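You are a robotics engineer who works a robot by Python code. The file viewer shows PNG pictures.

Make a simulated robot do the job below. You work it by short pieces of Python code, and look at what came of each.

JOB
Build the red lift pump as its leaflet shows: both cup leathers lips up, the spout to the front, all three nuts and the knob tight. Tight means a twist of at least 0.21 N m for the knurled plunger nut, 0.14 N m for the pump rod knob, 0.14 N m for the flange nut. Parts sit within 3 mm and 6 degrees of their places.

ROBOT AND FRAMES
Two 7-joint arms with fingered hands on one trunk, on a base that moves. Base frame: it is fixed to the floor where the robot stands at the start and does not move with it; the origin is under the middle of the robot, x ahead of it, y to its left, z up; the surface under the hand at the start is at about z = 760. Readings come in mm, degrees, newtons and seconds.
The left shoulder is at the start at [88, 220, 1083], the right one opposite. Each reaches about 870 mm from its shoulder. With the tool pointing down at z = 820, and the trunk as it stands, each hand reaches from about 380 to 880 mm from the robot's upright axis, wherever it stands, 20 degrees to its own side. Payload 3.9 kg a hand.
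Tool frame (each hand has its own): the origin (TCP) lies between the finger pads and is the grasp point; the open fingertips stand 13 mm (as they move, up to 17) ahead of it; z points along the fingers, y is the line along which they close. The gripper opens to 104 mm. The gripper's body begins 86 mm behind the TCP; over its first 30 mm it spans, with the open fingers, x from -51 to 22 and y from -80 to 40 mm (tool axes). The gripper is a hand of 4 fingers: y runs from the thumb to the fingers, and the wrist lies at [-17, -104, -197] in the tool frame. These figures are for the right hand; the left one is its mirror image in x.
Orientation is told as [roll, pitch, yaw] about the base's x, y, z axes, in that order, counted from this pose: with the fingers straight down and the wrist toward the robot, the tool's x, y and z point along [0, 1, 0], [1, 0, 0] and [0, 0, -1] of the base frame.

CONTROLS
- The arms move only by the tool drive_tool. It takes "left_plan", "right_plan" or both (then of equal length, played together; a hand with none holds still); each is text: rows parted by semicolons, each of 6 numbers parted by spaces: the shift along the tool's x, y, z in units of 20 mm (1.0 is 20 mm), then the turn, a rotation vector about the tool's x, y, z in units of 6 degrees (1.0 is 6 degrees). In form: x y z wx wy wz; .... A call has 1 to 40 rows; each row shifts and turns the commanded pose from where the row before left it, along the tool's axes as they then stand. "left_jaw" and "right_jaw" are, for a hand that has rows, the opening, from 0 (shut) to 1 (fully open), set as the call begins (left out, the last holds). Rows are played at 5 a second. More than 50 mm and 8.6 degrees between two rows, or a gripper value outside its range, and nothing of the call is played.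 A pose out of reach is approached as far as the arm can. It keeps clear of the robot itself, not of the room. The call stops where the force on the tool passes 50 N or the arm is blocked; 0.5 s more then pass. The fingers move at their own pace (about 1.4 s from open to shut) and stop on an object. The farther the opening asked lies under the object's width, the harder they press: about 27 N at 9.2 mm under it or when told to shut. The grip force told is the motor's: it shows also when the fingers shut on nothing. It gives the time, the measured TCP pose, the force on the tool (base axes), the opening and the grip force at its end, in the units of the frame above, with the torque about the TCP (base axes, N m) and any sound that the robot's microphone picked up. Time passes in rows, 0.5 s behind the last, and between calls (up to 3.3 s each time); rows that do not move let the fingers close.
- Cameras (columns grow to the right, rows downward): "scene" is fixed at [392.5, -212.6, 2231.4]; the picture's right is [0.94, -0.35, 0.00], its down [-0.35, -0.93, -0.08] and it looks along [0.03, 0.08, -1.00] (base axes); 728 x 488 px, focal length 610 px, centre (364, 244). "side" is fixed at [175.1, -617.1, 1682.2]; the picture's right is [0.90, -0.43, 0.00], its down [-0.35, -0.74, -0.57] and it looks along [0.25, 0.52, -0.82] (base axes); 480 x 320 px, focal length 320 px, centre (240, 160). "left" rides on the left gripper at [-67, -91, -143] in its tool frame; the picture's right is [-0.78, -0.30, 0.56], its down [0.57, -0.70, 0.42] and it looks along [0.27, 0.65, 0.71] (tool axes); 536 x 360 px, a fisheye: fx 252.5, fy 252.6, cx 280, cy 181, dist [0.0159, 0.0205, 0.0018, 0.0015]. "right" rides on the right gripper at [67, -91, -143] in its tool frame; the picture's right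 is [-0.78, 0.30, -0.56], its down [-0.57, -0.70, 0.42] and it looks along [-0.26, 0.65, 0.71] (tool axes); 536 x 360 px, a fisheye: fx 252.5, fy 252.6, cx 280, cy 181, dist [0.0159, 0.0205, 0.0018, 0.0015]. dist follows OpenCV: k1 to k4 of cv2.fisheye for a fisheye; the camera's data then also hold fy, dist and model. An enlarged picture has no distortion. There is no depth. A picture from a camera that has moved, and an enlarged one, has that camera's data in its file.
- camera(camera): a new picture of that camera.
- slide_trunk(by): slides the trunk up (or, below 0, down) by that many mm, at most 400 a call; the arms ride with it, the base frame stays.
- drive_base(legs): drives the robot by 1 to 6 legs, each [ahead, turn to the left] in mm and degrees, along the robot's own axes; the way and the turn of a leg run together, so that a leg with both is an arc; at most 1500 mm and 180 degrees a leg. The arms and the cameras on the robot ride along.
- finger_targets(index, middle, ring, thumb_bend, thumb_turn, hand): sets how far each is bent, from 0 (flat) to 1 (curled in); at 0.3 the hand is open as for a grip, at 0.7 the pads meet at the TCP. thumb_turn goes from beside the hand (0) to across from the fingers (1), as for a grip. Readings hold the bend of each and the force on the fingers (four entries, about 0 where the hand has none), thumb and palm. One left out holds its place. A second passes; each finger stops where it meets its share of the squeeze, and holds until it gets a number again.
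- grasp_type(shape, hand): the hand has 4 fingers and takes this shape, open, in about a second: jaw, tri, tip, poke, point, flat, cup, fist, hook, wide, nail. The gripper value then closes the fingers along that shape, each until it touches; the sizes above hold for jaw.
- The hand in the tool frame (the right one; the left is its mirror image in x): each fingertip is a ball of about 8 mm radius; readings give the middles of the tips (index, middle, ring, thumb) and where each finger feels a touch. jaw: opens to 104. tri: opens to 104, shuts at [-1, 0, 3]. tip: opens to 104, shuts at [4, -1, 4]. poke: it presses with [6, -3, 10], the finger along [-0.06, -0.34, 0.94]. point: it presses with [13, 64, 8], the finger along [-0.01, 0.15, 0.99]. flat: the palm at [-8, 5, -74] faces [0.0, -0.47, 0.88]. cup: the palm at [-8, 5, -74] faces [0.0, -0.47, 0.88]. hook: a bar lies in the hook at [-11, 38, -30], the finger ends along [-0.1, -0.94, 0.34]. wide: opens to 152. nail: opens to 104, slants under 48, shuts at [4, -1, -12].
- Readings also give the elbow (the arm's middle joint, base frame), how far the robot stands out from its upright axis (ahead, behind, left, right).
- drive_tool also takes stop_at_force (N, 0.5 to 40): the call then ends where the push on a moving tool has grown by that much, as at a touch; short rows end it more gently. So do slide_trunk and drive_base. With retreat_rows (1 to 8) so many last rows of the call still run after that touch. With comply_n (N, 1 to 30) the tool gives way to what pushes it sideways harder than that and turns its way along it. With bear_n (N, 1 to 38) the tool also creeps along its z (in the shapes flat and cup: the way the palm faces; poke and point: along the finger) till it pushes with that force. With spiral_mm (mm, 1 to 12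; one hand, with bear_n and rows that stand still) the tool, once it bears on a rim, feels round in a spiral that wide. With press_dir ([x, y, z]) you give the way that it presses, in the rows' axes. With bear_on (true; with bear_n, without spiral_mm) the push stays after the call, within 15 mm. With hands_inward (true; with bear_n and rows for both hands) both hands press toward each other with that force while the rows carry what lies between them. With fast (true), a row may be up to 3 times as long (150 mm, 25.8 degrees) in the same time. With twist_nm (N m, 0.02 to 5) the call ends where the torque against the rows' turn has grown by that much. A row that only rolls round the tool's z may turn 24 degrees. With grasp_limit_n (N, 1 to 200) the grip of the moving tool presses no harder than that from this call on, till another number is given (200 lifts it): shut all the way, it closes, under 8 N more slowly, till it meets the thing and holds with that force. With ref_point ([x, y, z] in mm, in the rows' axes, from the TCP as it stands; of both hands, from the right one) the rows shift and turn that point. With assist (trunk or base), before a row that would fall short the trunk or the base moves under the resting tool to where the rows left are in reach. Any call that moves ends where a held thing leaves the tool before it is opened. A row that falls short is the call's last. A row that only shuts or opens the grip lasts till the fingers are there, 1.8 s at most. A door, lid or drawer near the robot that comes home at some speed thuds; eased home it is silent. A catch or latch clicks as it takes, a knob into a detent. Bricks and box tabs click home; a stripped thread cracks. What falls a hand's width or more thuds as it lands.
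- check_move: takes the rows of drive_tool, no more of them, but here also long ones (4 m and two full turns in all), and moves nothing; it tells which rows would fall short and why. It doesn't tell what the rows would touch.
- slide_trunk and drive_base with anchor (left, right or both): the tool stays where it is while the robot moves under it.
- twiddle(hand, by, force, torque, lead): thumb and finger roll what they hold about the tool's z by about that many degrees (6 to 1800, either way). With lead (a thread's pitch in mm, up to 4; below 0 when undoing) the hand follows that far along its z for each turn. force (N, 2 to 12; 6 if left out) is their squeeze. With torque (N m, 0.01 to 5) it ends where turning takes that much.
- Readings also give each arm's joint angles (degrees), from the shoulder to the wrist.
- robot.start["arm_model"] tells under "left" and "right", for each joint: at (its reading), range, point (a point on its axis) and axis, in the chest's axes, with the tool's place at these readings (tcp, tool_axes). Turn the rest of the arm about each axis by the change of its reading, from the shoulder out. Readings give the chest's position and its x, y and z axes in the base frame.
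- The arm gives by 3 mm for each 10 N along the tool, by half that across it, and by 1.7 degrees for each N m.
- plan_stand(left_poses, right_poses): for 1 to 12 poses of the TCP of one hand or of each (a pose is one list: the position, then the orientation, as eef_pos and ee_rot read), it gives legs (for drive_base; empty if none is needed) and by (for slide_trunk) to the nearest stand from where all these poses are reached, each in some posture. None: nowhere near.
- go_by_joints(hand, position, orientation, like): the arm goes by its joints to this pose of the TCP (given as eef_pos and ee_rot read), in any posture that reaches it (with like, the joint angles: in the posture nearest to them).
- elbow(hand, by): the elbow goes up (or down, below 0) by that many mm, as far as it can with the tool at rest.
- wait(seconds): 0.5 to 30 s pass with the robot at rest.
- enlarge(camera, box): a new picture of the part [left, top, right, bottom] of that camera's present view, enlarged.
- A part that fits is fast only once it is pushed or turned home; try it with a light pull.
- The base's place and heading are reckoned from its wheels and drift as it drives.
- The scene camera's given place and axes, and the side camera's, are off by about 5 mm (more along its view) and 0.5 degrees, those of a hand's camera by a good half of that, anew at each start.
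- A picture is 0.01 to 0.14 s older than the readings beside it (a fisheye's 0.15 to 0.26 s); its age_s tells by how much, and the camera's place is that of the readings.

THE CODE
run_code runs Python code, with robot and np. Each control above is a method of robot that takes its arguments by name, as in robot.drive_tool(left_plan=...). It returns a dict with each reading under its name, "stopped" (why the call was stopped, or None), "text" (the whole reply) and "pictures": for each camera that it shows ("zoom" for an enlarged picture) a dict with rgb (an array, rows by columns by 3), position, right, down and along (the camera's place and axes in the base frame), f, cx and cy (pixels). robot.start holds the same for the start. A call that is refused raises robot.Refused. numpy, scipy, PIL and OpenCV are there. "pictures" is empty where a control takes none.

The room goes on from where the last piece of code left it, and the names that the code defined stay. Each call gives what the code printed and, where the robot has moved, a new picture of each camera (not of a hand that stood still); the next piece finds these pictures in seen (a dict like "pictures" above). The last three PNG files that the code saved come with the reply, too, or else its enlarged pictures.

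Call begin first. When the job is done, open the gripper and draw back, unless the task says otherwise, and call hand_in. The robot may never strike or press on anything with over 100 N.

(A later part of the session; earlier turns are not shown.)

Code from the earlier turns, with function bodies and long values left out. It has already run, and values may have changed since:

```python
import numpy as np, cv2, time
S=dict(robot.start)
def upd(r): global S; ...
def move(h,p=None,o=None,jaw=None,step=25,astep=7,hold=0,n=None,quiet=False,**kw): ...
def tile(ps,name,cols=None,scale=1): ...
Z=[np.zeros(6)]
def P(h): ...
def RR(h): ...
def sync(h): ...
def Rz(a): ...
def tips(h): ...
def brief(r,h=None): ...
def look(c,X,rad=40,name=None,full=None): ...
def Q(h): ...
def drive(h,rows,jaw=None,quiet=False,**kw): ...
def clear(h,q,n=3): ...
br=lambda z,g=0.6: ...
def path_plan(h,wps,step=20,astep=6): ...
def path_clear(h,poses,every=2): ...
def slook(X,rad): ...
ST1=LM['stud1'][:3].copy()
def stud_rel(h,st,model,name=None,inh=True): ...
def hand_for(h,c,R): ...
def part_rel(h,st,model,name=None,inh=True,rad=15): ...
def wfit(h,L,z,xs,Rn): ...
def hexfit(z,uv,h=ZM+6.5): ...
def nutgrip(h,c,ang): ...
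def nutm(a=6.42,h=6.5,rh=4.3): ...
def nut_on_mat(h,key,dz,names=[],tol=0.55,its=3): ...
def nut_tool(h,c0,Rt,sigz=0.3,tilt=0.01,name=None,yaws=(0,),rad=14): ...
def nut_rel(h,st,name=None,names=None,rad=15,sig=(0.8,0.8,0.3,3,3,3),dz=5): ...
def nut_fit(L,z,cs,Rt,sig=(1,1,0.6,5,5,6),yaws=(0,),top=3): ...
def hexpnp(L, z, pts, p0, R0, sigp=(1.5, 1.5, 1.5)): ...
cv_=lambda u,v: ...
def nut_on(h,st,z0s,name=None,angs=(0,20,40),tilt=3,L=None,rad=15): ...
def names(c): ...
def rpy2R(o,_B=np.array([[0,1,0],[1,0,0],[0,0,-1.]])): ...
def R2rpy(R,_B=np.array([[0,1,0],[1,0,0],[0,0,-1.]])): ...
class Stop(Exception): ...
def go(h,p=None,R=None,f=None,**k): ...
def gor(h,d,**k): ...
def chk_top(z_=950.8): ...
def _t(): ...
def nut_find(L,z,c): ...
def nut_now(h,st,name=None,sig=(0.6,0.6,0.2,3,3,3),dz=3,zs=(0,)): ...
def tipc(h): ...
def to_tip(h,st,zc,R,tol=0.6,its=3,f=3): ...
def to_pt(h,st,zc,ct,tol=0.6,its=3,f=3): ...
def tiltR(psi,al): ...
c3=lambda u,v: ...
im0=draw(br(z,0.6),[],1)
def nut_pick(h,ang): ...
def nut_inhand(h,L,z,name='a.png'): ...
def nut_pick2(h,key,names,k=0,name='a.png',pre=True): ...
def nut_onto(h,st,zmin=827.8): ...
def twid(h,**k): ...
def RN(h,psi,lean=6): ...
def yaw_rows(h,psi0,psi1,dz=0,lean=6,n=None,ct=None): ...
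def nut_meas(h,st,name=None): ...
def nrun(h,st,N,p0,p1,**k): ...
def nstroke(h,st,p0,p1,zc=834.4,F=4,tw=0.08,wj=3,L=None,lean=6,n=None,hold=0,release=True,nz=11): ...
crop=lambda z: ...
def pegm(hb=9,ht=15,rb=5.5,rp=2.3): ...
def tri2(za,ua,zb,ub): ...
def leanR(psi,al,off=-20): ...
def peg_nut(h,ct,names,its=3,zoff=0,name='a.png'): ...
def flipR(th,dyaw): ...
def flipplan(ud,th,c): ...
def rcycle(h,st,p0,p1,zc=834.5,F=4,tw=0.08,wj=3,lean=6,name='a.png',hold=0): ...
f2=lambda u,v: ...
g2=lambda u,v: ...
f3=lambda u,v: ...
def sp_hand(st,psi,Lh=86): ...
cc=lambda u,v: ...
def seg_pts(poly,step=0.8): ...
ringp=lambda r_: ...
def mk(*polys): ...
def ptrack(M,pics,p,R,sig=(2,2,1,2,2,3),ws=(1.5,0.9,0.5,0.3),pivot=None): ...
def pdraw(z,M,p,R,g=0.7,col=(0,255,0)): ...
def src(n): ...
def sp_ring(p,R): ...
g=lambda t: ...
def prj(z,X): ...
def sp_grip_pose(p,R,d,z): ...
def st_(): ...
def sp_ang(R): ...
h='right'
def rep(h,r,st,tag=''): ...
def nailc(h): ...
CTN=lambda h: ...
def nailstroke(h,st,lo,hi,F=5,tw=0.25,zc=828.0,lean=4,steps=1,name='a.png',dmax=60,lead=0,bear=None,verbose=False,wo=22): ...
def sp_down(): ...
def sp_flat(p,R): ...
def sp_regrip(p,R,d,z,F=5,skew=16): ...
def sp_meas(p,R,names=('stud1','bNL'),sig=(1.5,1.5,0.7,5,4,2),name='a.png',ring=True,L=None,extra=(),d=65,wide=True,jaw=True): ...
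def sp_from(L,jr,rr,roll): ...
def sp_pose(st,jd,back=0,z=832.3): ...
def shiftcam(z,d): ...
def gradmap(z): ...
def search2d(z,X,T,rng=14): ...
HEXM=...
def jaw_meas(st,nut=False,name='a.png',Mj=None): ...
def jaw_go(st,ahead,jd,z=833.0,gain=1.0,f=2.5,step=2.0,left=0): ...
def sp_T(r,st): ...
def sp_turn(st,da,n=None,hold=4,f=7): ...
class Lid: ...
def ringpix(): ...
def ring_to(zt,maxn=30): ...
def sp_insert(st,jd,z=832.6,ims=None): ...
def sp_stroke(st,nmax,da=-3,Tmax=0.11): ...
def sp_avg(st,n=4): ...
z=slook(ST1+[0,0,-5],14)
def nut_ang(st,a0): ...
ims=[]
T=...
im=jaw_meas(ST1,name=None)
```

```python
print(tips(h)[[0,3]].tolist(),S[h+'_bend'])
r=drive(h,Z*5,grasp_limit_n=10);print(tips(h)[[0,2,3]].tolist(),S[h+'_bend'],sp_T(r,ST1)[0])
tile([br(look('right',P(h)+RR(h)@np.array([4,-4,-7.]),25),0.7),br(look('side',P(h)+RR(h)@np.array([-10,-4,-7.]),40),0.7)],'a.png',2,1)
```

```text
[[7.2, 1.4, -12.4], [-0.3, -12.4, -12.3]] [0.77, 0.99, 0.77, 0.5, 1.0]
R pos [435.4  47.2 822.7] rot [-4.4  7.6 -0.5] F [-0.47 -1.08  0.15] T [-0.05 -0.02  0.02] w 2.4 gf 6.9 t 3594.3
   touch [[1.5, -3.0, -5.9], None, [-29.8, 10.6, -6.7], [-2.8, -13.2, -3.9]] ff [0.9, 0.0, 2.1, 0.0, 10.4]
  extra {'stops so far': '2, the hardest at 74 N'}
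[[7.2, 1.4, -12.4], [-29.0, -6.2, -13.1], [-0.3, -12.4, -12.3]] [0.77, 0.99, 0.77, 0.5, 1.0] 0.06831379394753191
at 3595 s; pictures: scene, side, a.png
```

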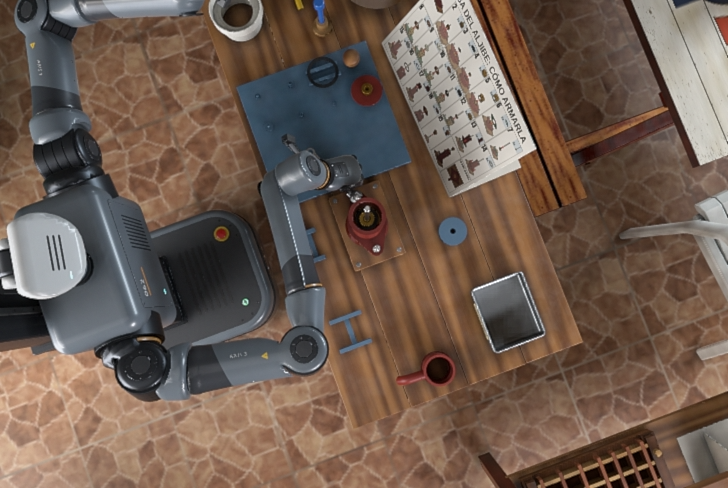

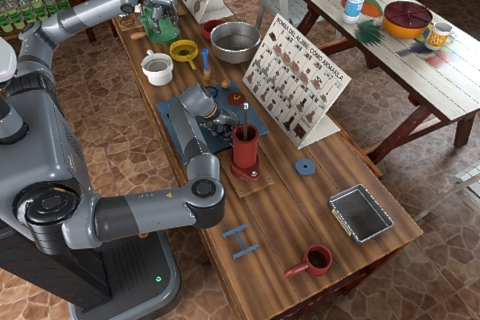

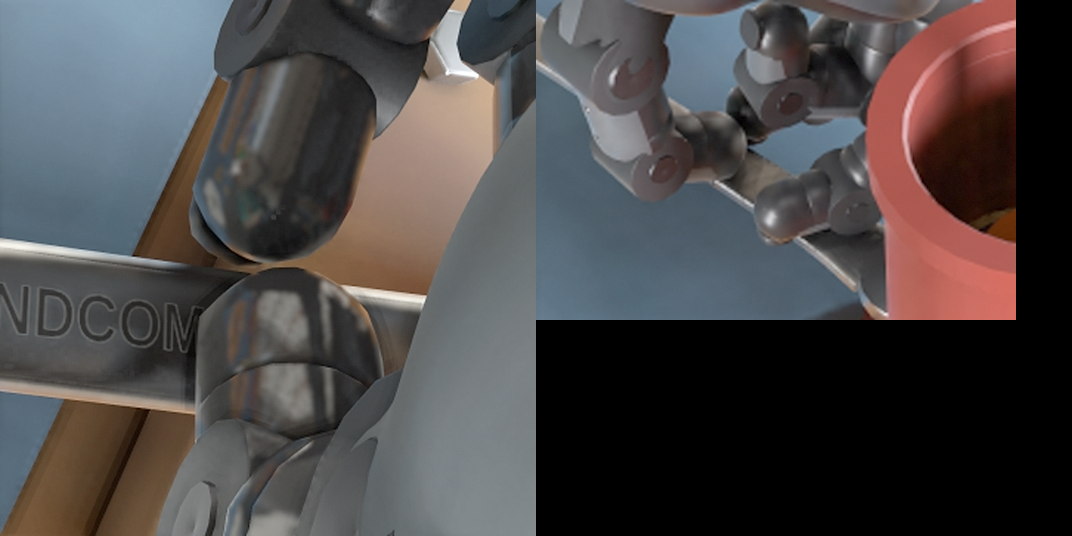

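```python
ims=[]
for i in range(6):
    r,T,T2=sp_turn(ST1,-5,n=4,hold=2,f=4.5);print('     ',r.get(h+'_touch'))
    ims.append(br(slook(ST1+[0,0,-5],16),0.8));ims.append(br(look('right',P(h)+RR(h)@np.array([4,-4,-7.]),25),0.7))
    tt=r.get(h+'_touch')
    if r['stopped'] or T>0.22 or tt is None or tt[3] is None or tt[3][1]<-16: break
im=jaw_meas(ST1,name=None)
tile([np.asarray(z['rgb'])[60:430,z['rgb'].shape[1]//2-185:z['rgb'].shape[1]//2+185].astype(np.uint8) for z in ims],'a.png',4,0.9)
```

```text
R pos [439.2  49.  823. ] rot [-4.5  7.9 -5.5] F [-1.57 -1.44 -1.41] T [ 0.02 -0.02  0.01] w 2.4 gf 6.8 t 3596.5
   touch [[2.3, -3.1, -5.9], None, [-30.0, 10.9, -6.8], [-2.3, -12.9, -3.2]] ff [0.7, 0.1, 0.8, 0.1, 11.7]
  STOPPED: stopped in row 6 (right hand): the held thing left the tool; the commanded pose is now the measured one
  extra {'stops so far': '2, the hardest at 74 N'}
yaw -5.5 T 0.126 (Tz 0.010) Ftool [-1.5 -1.2  1.7] ff [ 0.7  0.8 11.7] dF*L 0.682 STOP []
      [[2.3, -3.1, -5.9], None, [-30.0, 10.9, -6.8], [-2.3, -12.9, -3.2]]
jaw [454.23  -9.15 833.48] dir -57.3 inl 113 stud ahead 1.32 left 0.30 slip [ 1.  -0.3  0. ] 1.6
at 3597 s; pictures: scene, right, side, a.png
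```

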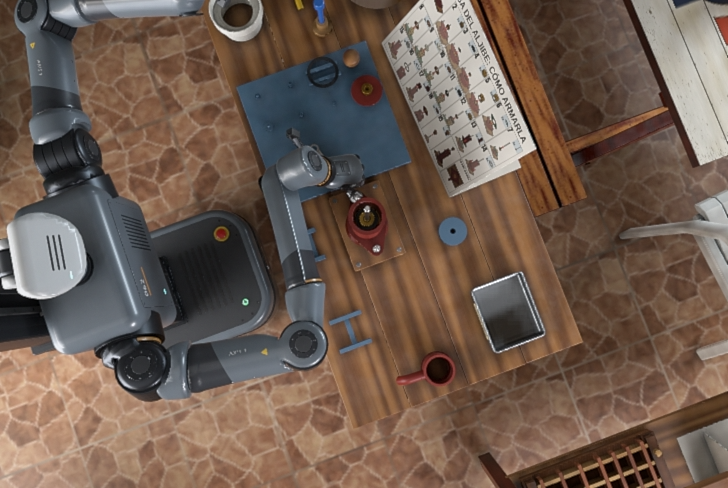

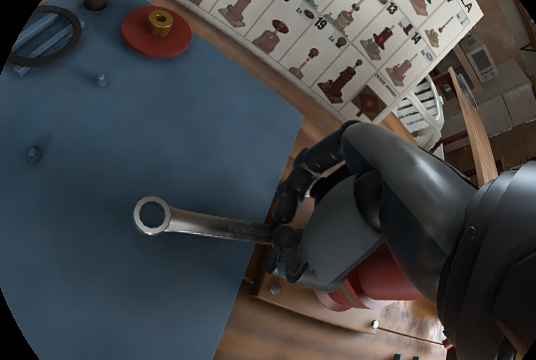

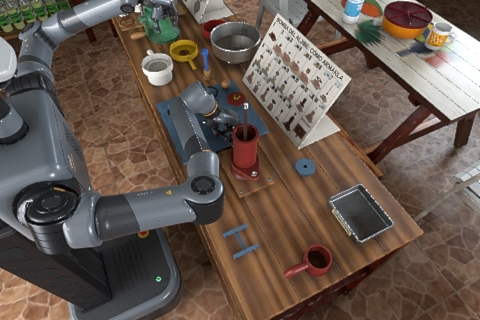

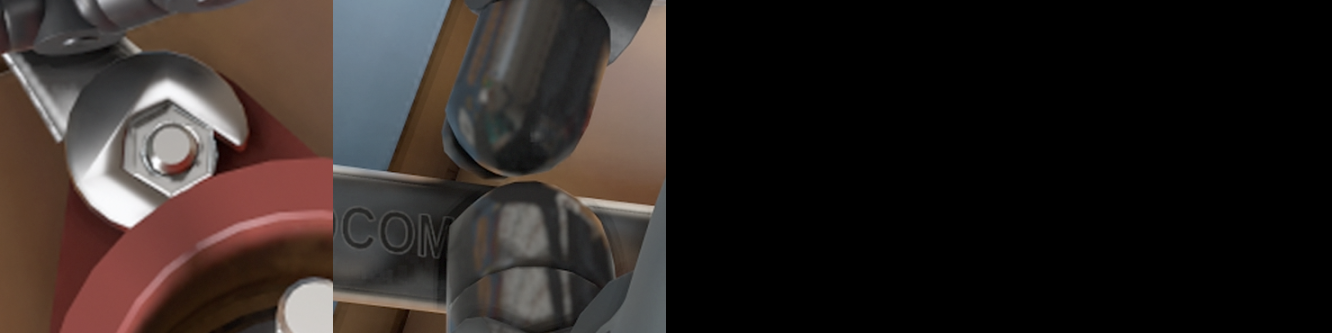

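```python
sync(h);ims=[]
for i in range(4):
    r,T,T2=sp_turn(ST1,-5,n=4,hold=2,f=4.5);print('     ',r.get(h+'_touch'))
    ims.append(br(slook(ST1+[0,0,-5],16),0.8));ims.append(br(look('right',P(h)+RR(h)@np.array([4,-4,-7.]),25),0.7))
    tt=r.get(h+'_touch')
    if r['stopped'] or T>0.22 or tt is None or tt[3] is None or tt[3][1]<-16 or r[h+'_finger forces'][4]<6: break
im=jaw_meas(ST1,name=None)
tile([np.asarray(z['rgb'])[90:460,z['rgb'].shape[1]//2-185:z['rgb'].shape[1]//2+185].astype(np.uint8) for z in ims],'a.png',4,0.9)
```

```text
R pos [443.1  49.8 824.2] rot [-4.3  7.7 -8.1] F [-0.6 -0.7 -1.3] T [ 0.   -0.04 -0.01] w 2.9 gf 6.3 t 3598.2
   touch [None, None, [-30.2, 10.9, -6.9], [-3.2, -13.0, -3.3]] ff [0.0, 0.1, 0.8, 0.0, 12.2]
  STOPPED: stopped in row 4 (right hand): the held thing left the tool; the commanded pose is now the measured one
  extra {'stops so far': '2, the hardest at 74 N'}
yaw -8.1 T 0.034 (Tz -0.010) Ftool [-0.7 -0.3  1.4] ff [ 0.   0.8 12.2] dF*L 0.756 STOP []
      [None, None, [-30.2, 10.9, -6.9], [-3.2, -13.0, -3.3]]
jaw [454.23  -9.28 834.55] dir -59.1 inl 115 stud ahead 1.20 left 0.41 slip [-0.2 -0.6  0. ] 2.3
at 3599 s; pictures: scene, side, a.png
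```

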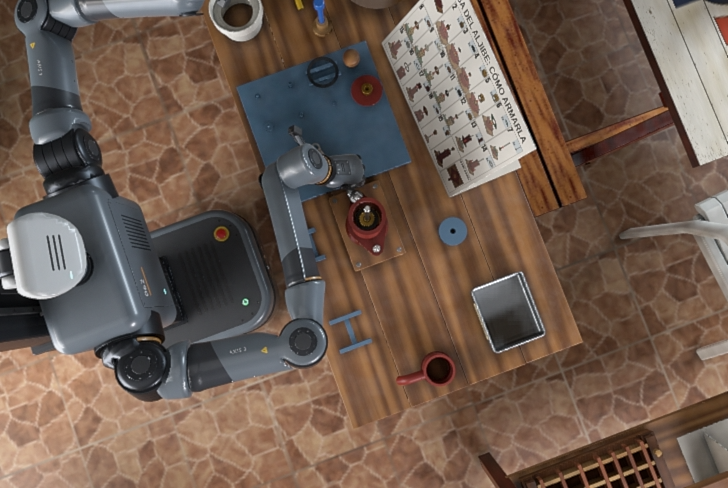

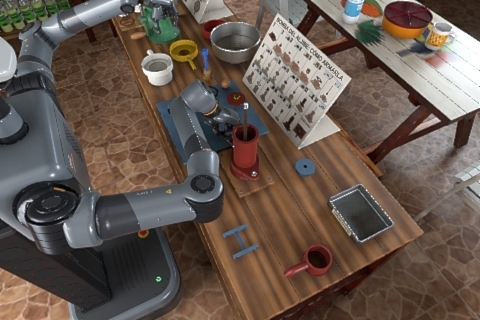

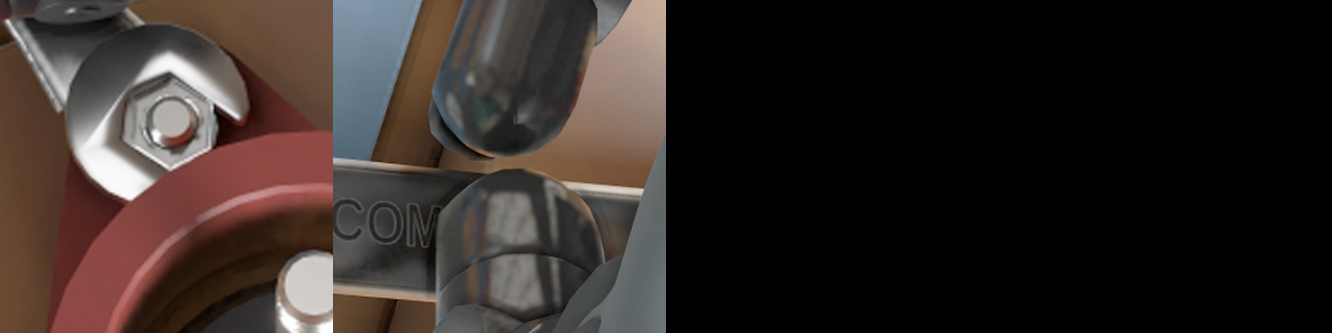

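```python
ims=[]
def crop(z): return np.asarray(z['rgb'])[90:460,z['rgb'].shape[1]//2-185:z['rgb'].shape[1]//2+185].astype(np.uint8)
for i in range(4):
    if i==0 or r['stopped']: sync(h)
    r,T,T2=sp_turn(ST1,-5,n=4,hold=2,f=4.5);print('     ',r.get(h+'_touch'),r[h+'_gripper_width'])
    ims.append(crop(br(slook(ST1+[0,0,-5],16),0.8)));ims.append(crop(br(look('right',P(h)+RR(h)@np.array([4,-4,-7.]),25),0.7)))
    tt=r.get(h+'_touch')
    if (r['stopped'] and 'left the tool' not in r['stopped']) or T>0.22 or tt is None or tt[3] is None or tt[3][1]<-17 or r[h+'_finger forces'][4]<6: break
im=jaw_meas(ST1,name=None)
tile(ims,'a.png',4,0.9)
```

```text
yaw -12.9 T 0.157 (Tz 0.010) Ftool [-1.2 -2.   1.4] ff [0.1 0.  9.8] dF*L 0.601  []
      [None, None, None, [-2.9, -14.1, -2.8]] 3.8
yaw -17.9 T 0.156 (Tz 0.000) Ftool [-1.7 -2.   1.5] ff [ 0.   0.  12.6] dF*L 0.781  []
      [None, None, None, [-2.3, -14.9, -1.9]] 4.8
yaw -22.9 T 0.149 (Tz 0.020) Ftool [-1.6 -1.4  1.9] ff [ 0.   0.  11.9] dF*L 0.738  []
      [None, None, None, [-3.3, -16.0, -2.4]] 6.4
yaw -28.3 T 0.148 (Tz 0.020) Ftool [-1.3 -1.7  0.9] ff [ 0.1  0.  11.3] dF*L 0.694  []
      [None, None, None, [-4.7, -17.1, -2.3]] 6.7
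jaw [454.35  -9.18 834.36] dir -79.5 inl 116 stud ahead 1.06 left 0.67 slip [1.6 0.2 0. ] 2.1
at 3607 s; pictures: scene, right, side, a.png
```

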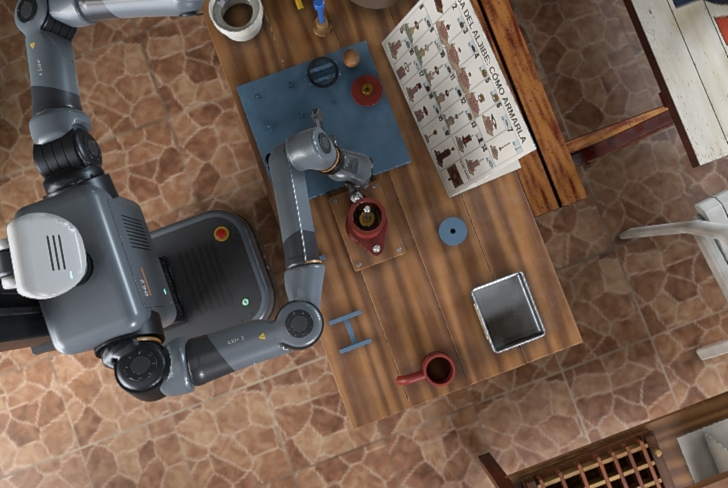

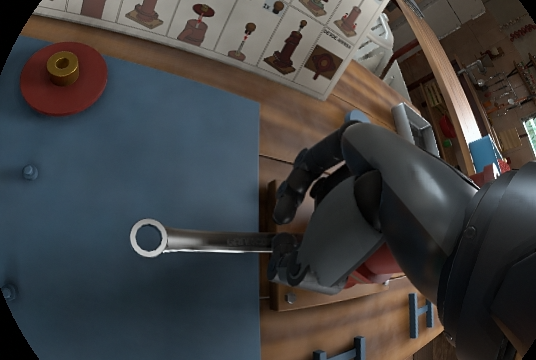

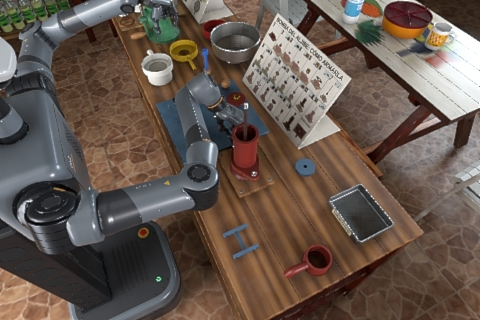

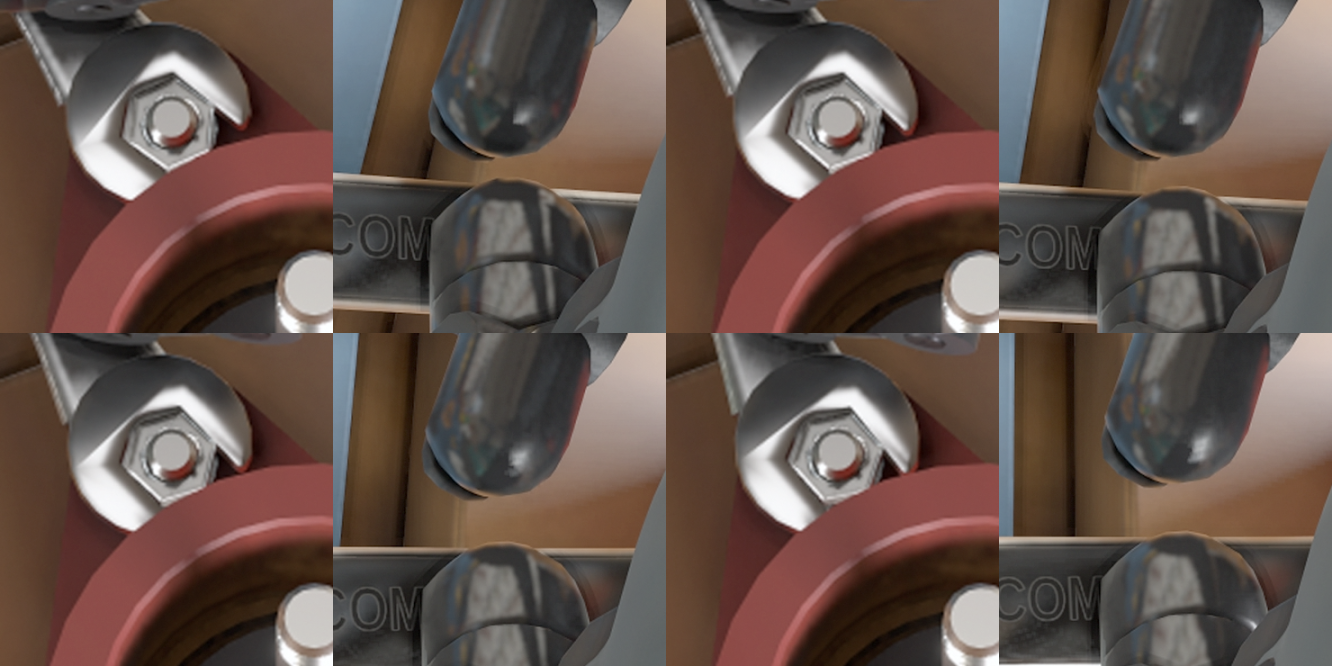

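```python
r=drive(h,Z*5,grasp_limit_n=200);print(tips(h)[[0,2,3]].tolist(),S[h+'_bend'],sp_T(r,ST1))
ims=[crop(br(slook(ST1+[0,0,-5],16),0.8)),crop(br(look('right',P(h)+RR(h)@np.array([4,-8,-7.]),25),0.7))]
for i in range(2):
    if r['stopped']: sync(h)
    r,T,T2=sp_turn(ST1,-4,n=3,hold=2,f=4.5);print('     ',r.get(h+'_touch'),r[h+'_gripper_width'])
    ims.append(crop(br(slook(ST1+[0,0,-5],16),0.8)));ims.append(crop(br(look('right',P(h)+RR(h)@np.array([4,-8,-7.]),25),0.7)))
    tt=r.get(h+'_touch')
    if (r['stopped'] and 'left the tool' not in r['stopped']) or T>0.22 or tt is None or tt[3] is None or tt[3][1]<-19 or r[h+'_finger forces'][4]<6: break
tile(ims,'a.png',4,0.9)
```

```text
R pos [461.4  49.3 823.7] rot [ -4.3   7.6 -28.3] F [-1.54 -0.36 -1.32] T [ 0.04 -0.02  0.01] w 6.3 gf 4.9 t 3608.0
   touch [None, None, None, [-4.8, -16.2, -2.5]] ff [0.1, 0.1, 0.0, 0.1, 9.7]
  extra {'stops so far': '2, the hardest at 74 N'}
[[7.2, 1.4, -12.4], [-29.0, -6.2, -13.1], [-1.5, -17.5, -10.6]] [0.77, 0.99, 0.77, 0.5, 1.0] (np.float64(0.09924301862340493), 0.01, array([-1.54, -0.36, -1.32]))
yaw -32.4 T 0.138 (Tz 0.010) Ftool [-2.6 -1.3  0.4] ff [0.  1.2 8.8] dF*L 0.546  []
      [None, None, [-31.1, 10.4, -7.0], [-5.3, -16.8, -2.9]] 7.4
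yaw -36.3 T 0.170 (Tz 0.020) Ftool [-3.1 -1.4  0.6] ff [ 0.1  0.2 11. ] dF*L 0.676  []
      [None, None, None, [-5.3, -17.2, -3.1]] 7.1
at 3612 s; pictures: scene, right, side, a.png
```

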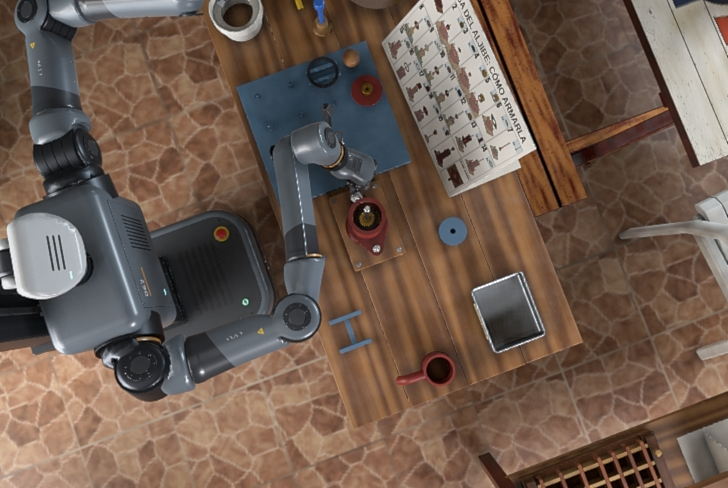

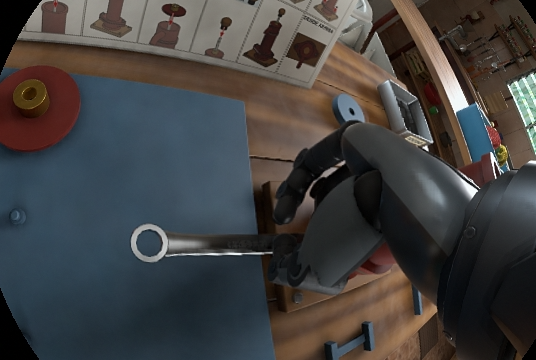

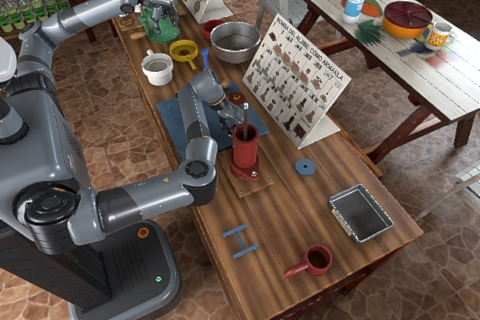

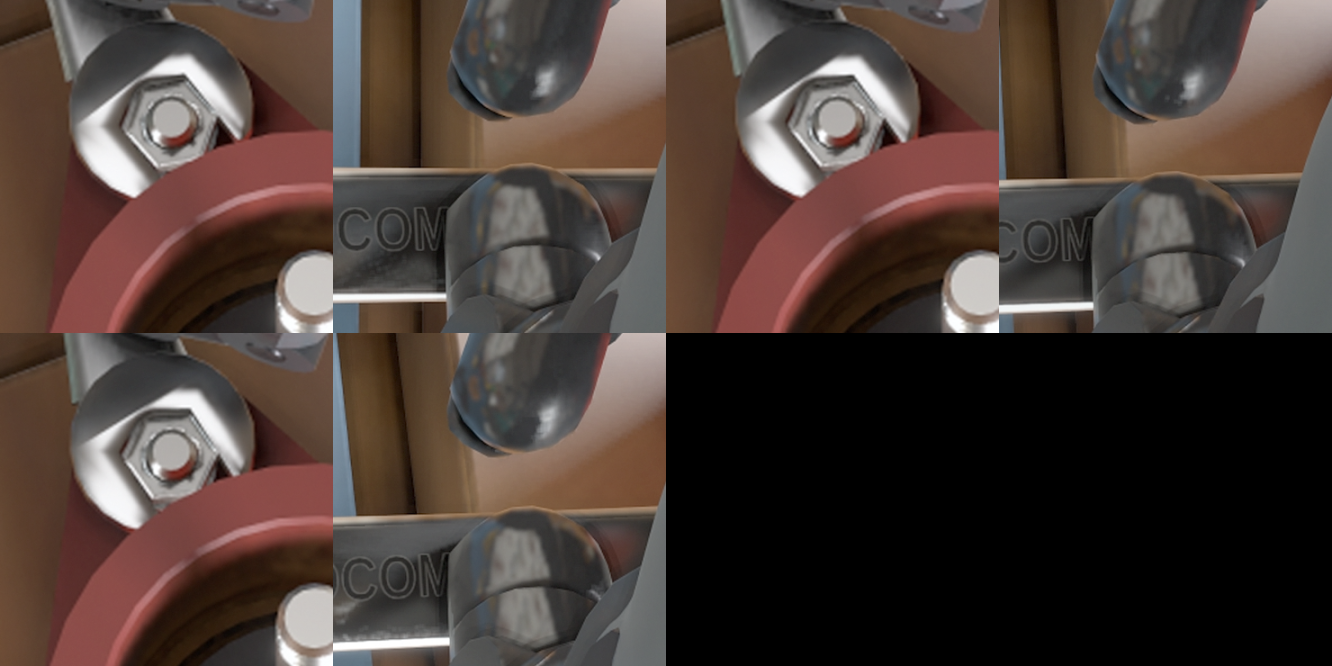

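```python
ims=[]
ur=P(h)-ST1;ur[2]=0;ur/=np.linalg.norm(ur)
gor(h,-ur*1.0,step=1.5,hold=0)
for i in range(5):
    if r['stopped']: sync(h)
    r,T,T2=sp_turn(ST1,-4,n=3,hold=2,f=4.5);print('     ',r.get(h+'_touch'),r[h+'_gripper_width'],Q(h)[5],clear(h,Q(h),1)[:1])
    ims.append(crop(br(slook(ST1+[0,0,-5],16),0.8)))
    tt=r.get(h+'_touch')
    if (r['stopped'] and 'left the tool' not in r['stopped']) or T>0.23 or tt is None or tt[3] is None or tt[3][1]<-21 or r[h+'_finger forces'][4]<6: break
ims.append(crop(br(look('right',P(h)+RR(h)@np.array([4,-8,-7.]),25),0.7)))
tile(ims,'a.png',3,1.1)
```

```text
R pos [470.1  47.4 824.9] rot [ -4.4   7.7 -36.3] F [-2.7 -1.6 -0.8] T [ 0.05 -0.05  0.04] w 7.1 gf 5.7 t 3612.8
   touch [None, None, None, [-4.3, -16.6, -2.1]] ff [0.0, 0.0, 0.0, 0.1, 11.6]
  extra {'stops so far': '2, the hardest at 74 N'}
yaw -40.3 T 0.158 (Tz -0.020) Ftool [-1.8 -2.3  1.2] ff [ 0.   0.  10.5] dF*L 0.651  []
      [None, None, None, [-4.7, -17.2, -2.7]] 7.5 -100.8 [(27, 'palm', 'cyl')]
yaw -44.4 T 0.194 (Tz 0.010) Ftool [-2.  -2.3  1.5] ff [ 0.1  0.  11.5] dF*L 0.707  []
      [None, None, None, [-4.8, -17.8, -2.1]] 7.9 -102.1 [(25, 'palm', 'cyl')]
yaw -48.2 T 0.188 (Tz 0.000) Ftool [-1.9 -2.3  2.1] ff [ 0.   0.  11.1] dF*L 0.688  []
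      [None, None, None, [-6.3, -17.4, -2.7]] 8.1 -103.3 [(23, 'palm', 'cyl')]
yaw -51.9 T 0.197 (Tz 0.010) Ftool [-1.5 -2.7  1. ] ff [ 0.1  0.  10.7] dF*L 0.657  []
      [None, None, None, [-3.0, -18.7, -3.4]] 8.2 -104.5 [(22, 'palm', 'cyl')]
R pos [488.   40.  822.5] rot [ -4.2   7.4 -55.3] F [-2.7  1.8  0.2] T [-0.03 -0.01  0.04] w 7.2 gf 4.9 t 3621.0
   touch [None, None, [-31.1, 10.2, -6.6], [-3.2, -18.7, -3.6]] ff [0.0, 0.0, 0.7, 0.1, 10.2]
  STOPPED: stopped in row 4 (right hand): the held thing left the tool; the commanded pose is now the measured one
  extra {'stops so far': '2, the hardest at 74 N'}
yaw -55.3 T 0.234 (Tz 0.040) Ftool [-1.2 -3.   0.3] ff [ 0.   0.7 10.2] dF*L 0.632 STOP []
      [None, None, [-31.1, 10.2, -6.6], [-3.2, -18.7, -3.6]] 7.2 -105.5 [(21, 'palm', 'cyl')]
at 3621 s; pictures: scene, right, side, a.png
```

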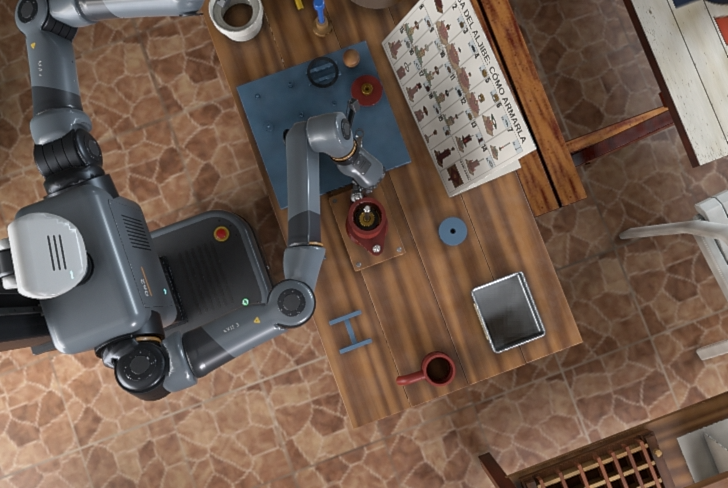

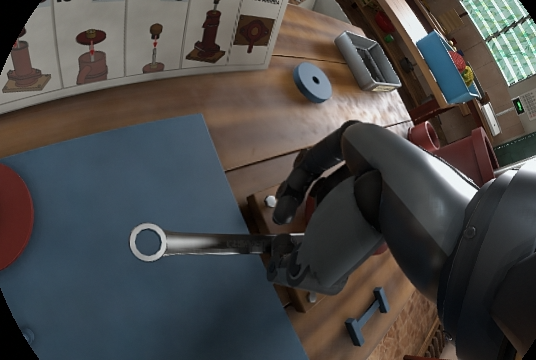

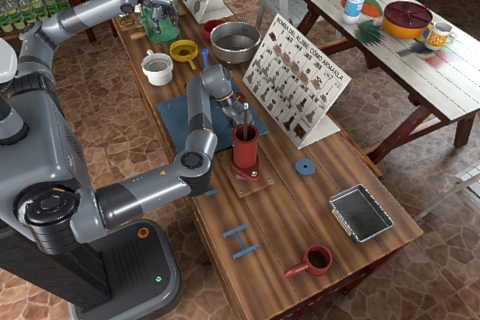

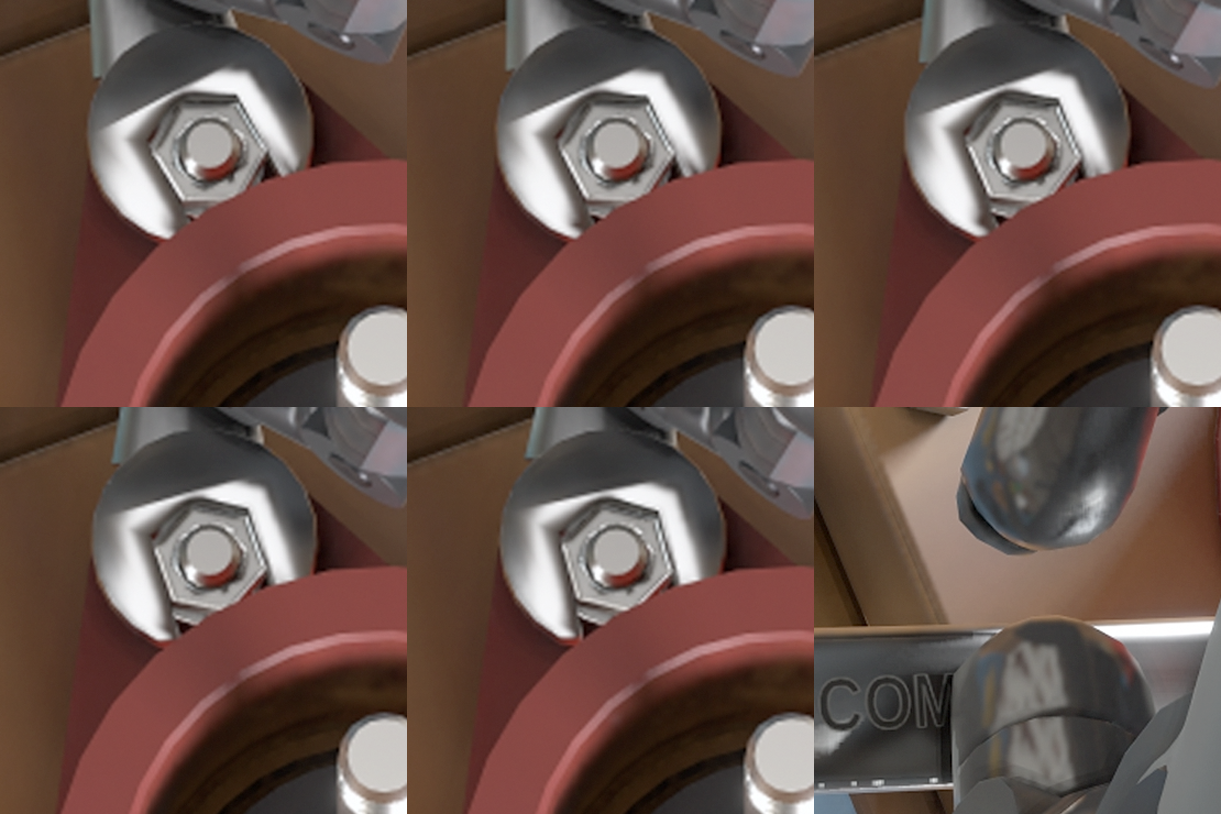

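```python
ims=[]
for i in range(2):
    if r['stopped']: sync(h)
    r,T,T2=sp_turn(ST1,-4.5,n=3,hold=2,f=4.5);print('     ',r.get(h+'_touch'),r[h+'_gripper_width'],Q(h)[5],clear(h,Q(h),1)[:1])
    ims.append(crop(br(slook(ST1+[0,0,-5],16),0.8)))
    tt=r.get(h+'_touch')
    if (r['stopped'] and 'left the tool' not in r['stopped']) or T>0.25 or tt is None or tt[3] is None or tt[3][1]<-21 or r[h+'_finger forces'][4]<6: break
if r['stopped']: sync(h)
r,T,T2=sp_turn(ST1,2.5,n=2,hold=3,f=4.5);print('     ',r.get(h+'_touch'),r[h+'_gripper_width'])
ims.append(crop(br(look('right',P(h)+RR(h)@np.array([4,-8,-7.]),25),0.7)))
tile(ims,'a.png',3,1.1)
```

```text
yaw -59.5 T 0.183 (Tz 0.000) Ftool [-0.9 -3.  -0. ] ff [ 0.   0.7 11.5] dF*L 0.713  []
      [None, None, [-31.0, 10.1, -7.7], [-2.4, -19.9, -3.3]] 8.3 -106.8 [(19, 'palm', 'cyl')]
R pos [493.7  36.5 823.2] rot [ -4.5   7.5 -64.1] F [-3.44  1.74 -0.7 ] T [-0.05  0.    0.04] w 7.6 gf 6.3 t 3624.9
   touch [None, None, [-29.6, 11.0, -6.6], [-3.3, -18.9, -2.8]] ff [0.0, 0.1, 0.9, 0.1, 11.3]
  STOPPED: stopped in row 5 (right hand): the held thing left the tool; the commanded pose is now the measured one
  extra {'stops so far': '2, the hardest at 74 N'}
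yaw -64.1 T 0.267 (Tz 0.040) Ftool [-2.2 -3.   1.3] ff [ 0.   0.9 11.3] dF*L 0.701 STOP []
      [None, None, [-29.6, 11.0, -6.6], [-3.3, -18.9, -2.8]] 7.6 -108.1 [(17, 'palm', 'cyl')]
yaw -61.7 T 0.052 (Tz 0.030) Ftool [-0.1 -0.4  0.2] ff [0.1 1.1 8. ] dF*L 0.490  []
      [None, None, [-30.4, 11.1, -7.1], [-3.1, -17.1, -3.3]] 6.6
at 3627 s; pictures: scene, right, side, a.png
```

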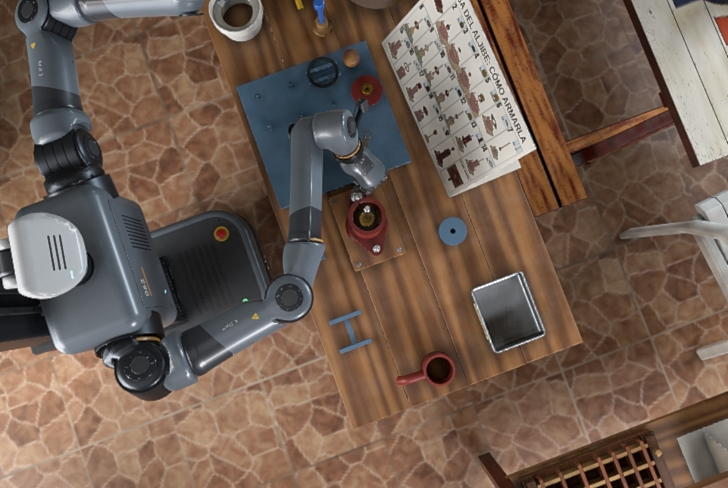

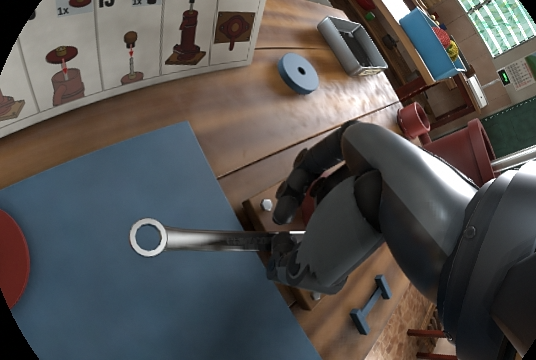

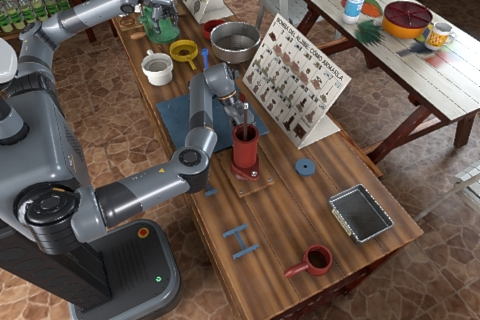

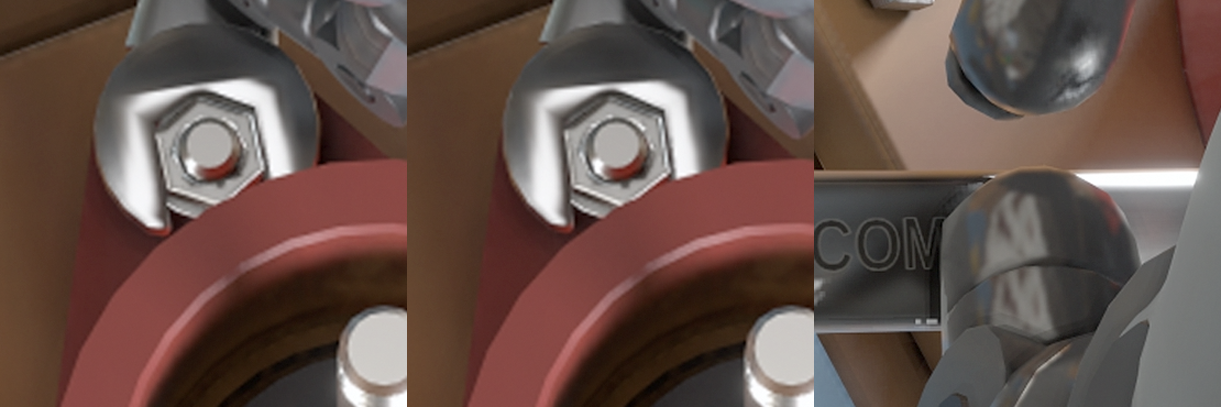

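```python
r,T,T2=sp_turn(ST1,3.0,n=2,hold=2,f=4.5);print('     ',r.get(h+'_touch'),r[h+'_gripper_width'])
def soft(p,R=None,f=4,step=2,astep=3,hold=1):
    for i in range(8):
        r=move(h,p,R,step=step,astep=astep,hold=hold,quiet=True,stop_at_force=f)
        if r['stopped'] and 'left the tool' in r['stopped'] and r[h+'_finger forces'][4]>3: sync(h);continue
        break
    brief(r,h)
    if r['stopped']: raise Stop(r['stopped'])
    return r
Rk=RR(h).copy();ud=-np.array([np.cos(np.radians(-102.5)),np.sin(np.radians(-102.5)),0])
soft(P(h)+ud*20,Rk,step=2)
im0=crop(br(slook(ST1+[0,6,-5],16),0.8))
soft(P(h)+ud*15+[-12,0,-8],Rk,step=4)
tile([im0,br(look('right',P(h)+RR(h)@np.array([30,-14,-7.]),80),0.7),br(slook(P(h),90),0.8)],'a.png',3,0.8)
```

```text
R pos [490.8  36.9 822.2] rot [ -4.7   7.2 -59.4] F [0.  0.2 0.8] T [-0.05  0.03  0.  ] w 4.8 gf 2.6 t 3628.2
   touch [None, None, [-29.7, 10.4, -6.8], [-4.1, -14.3, -3.1]] ff [0.0, 0.0, 1.2, 0.0, 4.2]
  STOPPED: stopped in row 3 (right hand): the held thing left the tool; the commanded pose is now the measured one
  extra {'stops so far': '2, the hardest at 74 N'}
yaw -59.4 T 0.007 (Tz 0.000) Ftool [ 0.  -0.3 -0.8] ff [0.  1.2 4.2] dF*L 0.260 STOP []
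      [None, None, [-29.7, 10.4, -6.8], [-4.1, -14.3, -3.1]] 4.8
R pos [492.8  42.4 823.5] rot [ -4.7   7.3 -59.4] F [-1.5  0.1  0.1] T [-0.05  0.02 -0.02] w 4.6 gf 6.0 t 3629.5
   touch [[1.4, -3.1, -5.5], None, [-30.3, 11.2, -7.2], [-2.6, -14.5, -2.5]] ff [0.6, 0.0, 0.9, 0.0, 10.6]
  STOPPED: stopped in row 4 (right hand): the held thing left the tool; the commanded pose is now the measured one
  extra {'stops so far': '2, the hardest at 74 N'}
R pos [493.9  55.1 823.1] rot [ -4.7   7.3 -59.4] F [-0.2 -0.4  0.4] T [ 0.01  0.   -0.01] w 3.7 gf 0.1 t 3632.2
  STOPPED: stopped in row 9 (right hand): the held thing left the tool; the commanded pose is now the measured one
  extra {'stops so far': '2, the hardest at 74 N'}
R pos [493.9  55.1 823.1] rot [ -4.7   7.3 -59.4] F [-0.2 -0.4  0.4] T [ 0.01  0.   -0.01] w 3.7 gf 0.1 t 3632.2
  STOPPED: stopped in row 9 (right hand): the held thing left the tool; the commanded pose is now the measured one
  extra {'stops so far': '2, the hardest at 74 N'}
Traceback (most recent call last):
  File "code472", line 11, in <module>
    soft(P(h)+ud*20,Rk,step=2)
    ~~~~^^^^^^^^^^^^^^^^^^^^^^
  File "code472", line 8, in soft
    if r['stopped']: raise Stop(r['stopped'])
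                     ^^^^^^^^^^^^^^^^^^^^^^^^
Stop: stopped in row 9 (right hand): the held thing left the tool; the commanded pose is now the measured one
at 3632 s; pictures: scene, right, side
```

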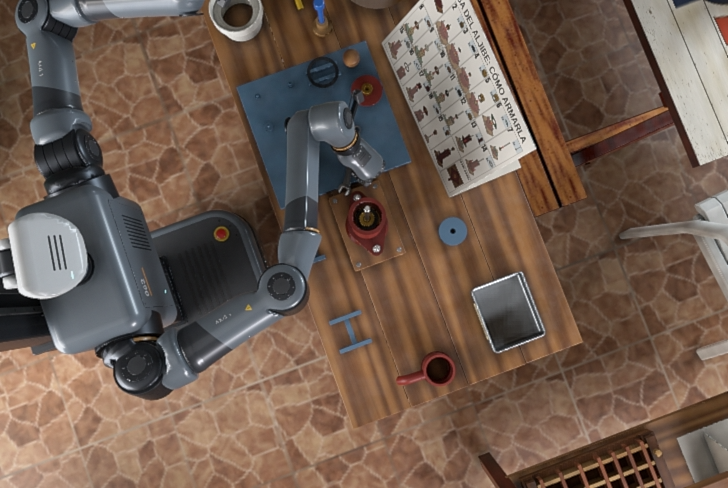

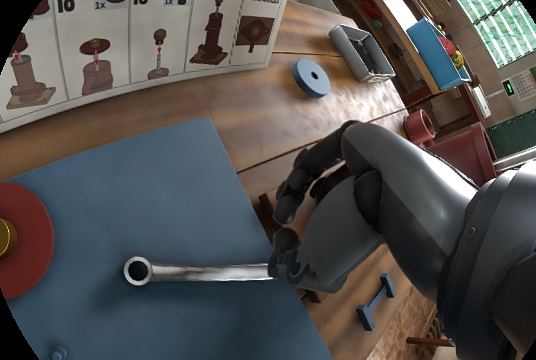

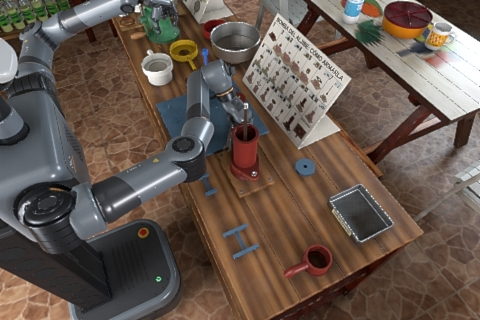

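```python
sync(h);r=robot.wait(seconds=1);upd(r);print([l for l in r['text'].split('\n') if 'thud' in l or 'sound' in l])
gor(h,(0,8,35),step=8,f=4)
rows,poses=path_plan(h,[([430,60,880],rpy2R([0,0,-10])),([350,20,880],rpy2R([0,0,15]))],step=15,astep=6);path_clear(h,poses,4)
r=drive(h,rows+Z,quiet=True,stop_at_force=4);brief(r,h)
tile([br(slook((480,70,780),110),0.8),br(look('right',(480,70,780),110),0.7)],'a.png',2,1)
```

```text
[]
R pos [494.   63.5 858.8] rot [ -4.7   7.3 -59.4] F [-0.1  0.   0. ] T [-0.03 -0.01  0.01] w 3.7 gf 0.0 t 3635.1
  extra {'stops so far': '2, the hardest at 74 N'}
0 [  92.   15.  -83.   71.   73. -101.  125.] 0.0 [(41, 'palm', 'cyl'), (72, 'fore', 'rod')]
4 [ 92.  27. -85.  93.  65. -94. 117.] 0.0 [(38, 'palm', 'cyl'), (72, 'palm', 'rod')]
8 [ 91.  36. -87. 110.  56. -85. 107.] 0.0 [(43, 'palm', 'cyl'), (75, 'palm', 'rod')]
12 [ 89.  49. -88. 127.  51. -77.  98.] 0.0 [(38, 'palm', 'cyl'), (71, 'palm', 'rod')]
14 [ 88.  55. -88. 134.  49. -72.  93.] 0.0 [(45, 'palm', 'cyl'), (78, 'palm', 'rod')]
R pos [350.9  21.2 879.8] rot [ 0.2  0.  15. ] F [-0.4  0.3  0.4] T [ 0.04 -0.02  0.  ] w 3.7 gf 0.0 t 3641.9
  extra {'stops so far': '2, the hardest at 74 N'}
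at 3642 s; pictures: scene, right, side, a.png
```

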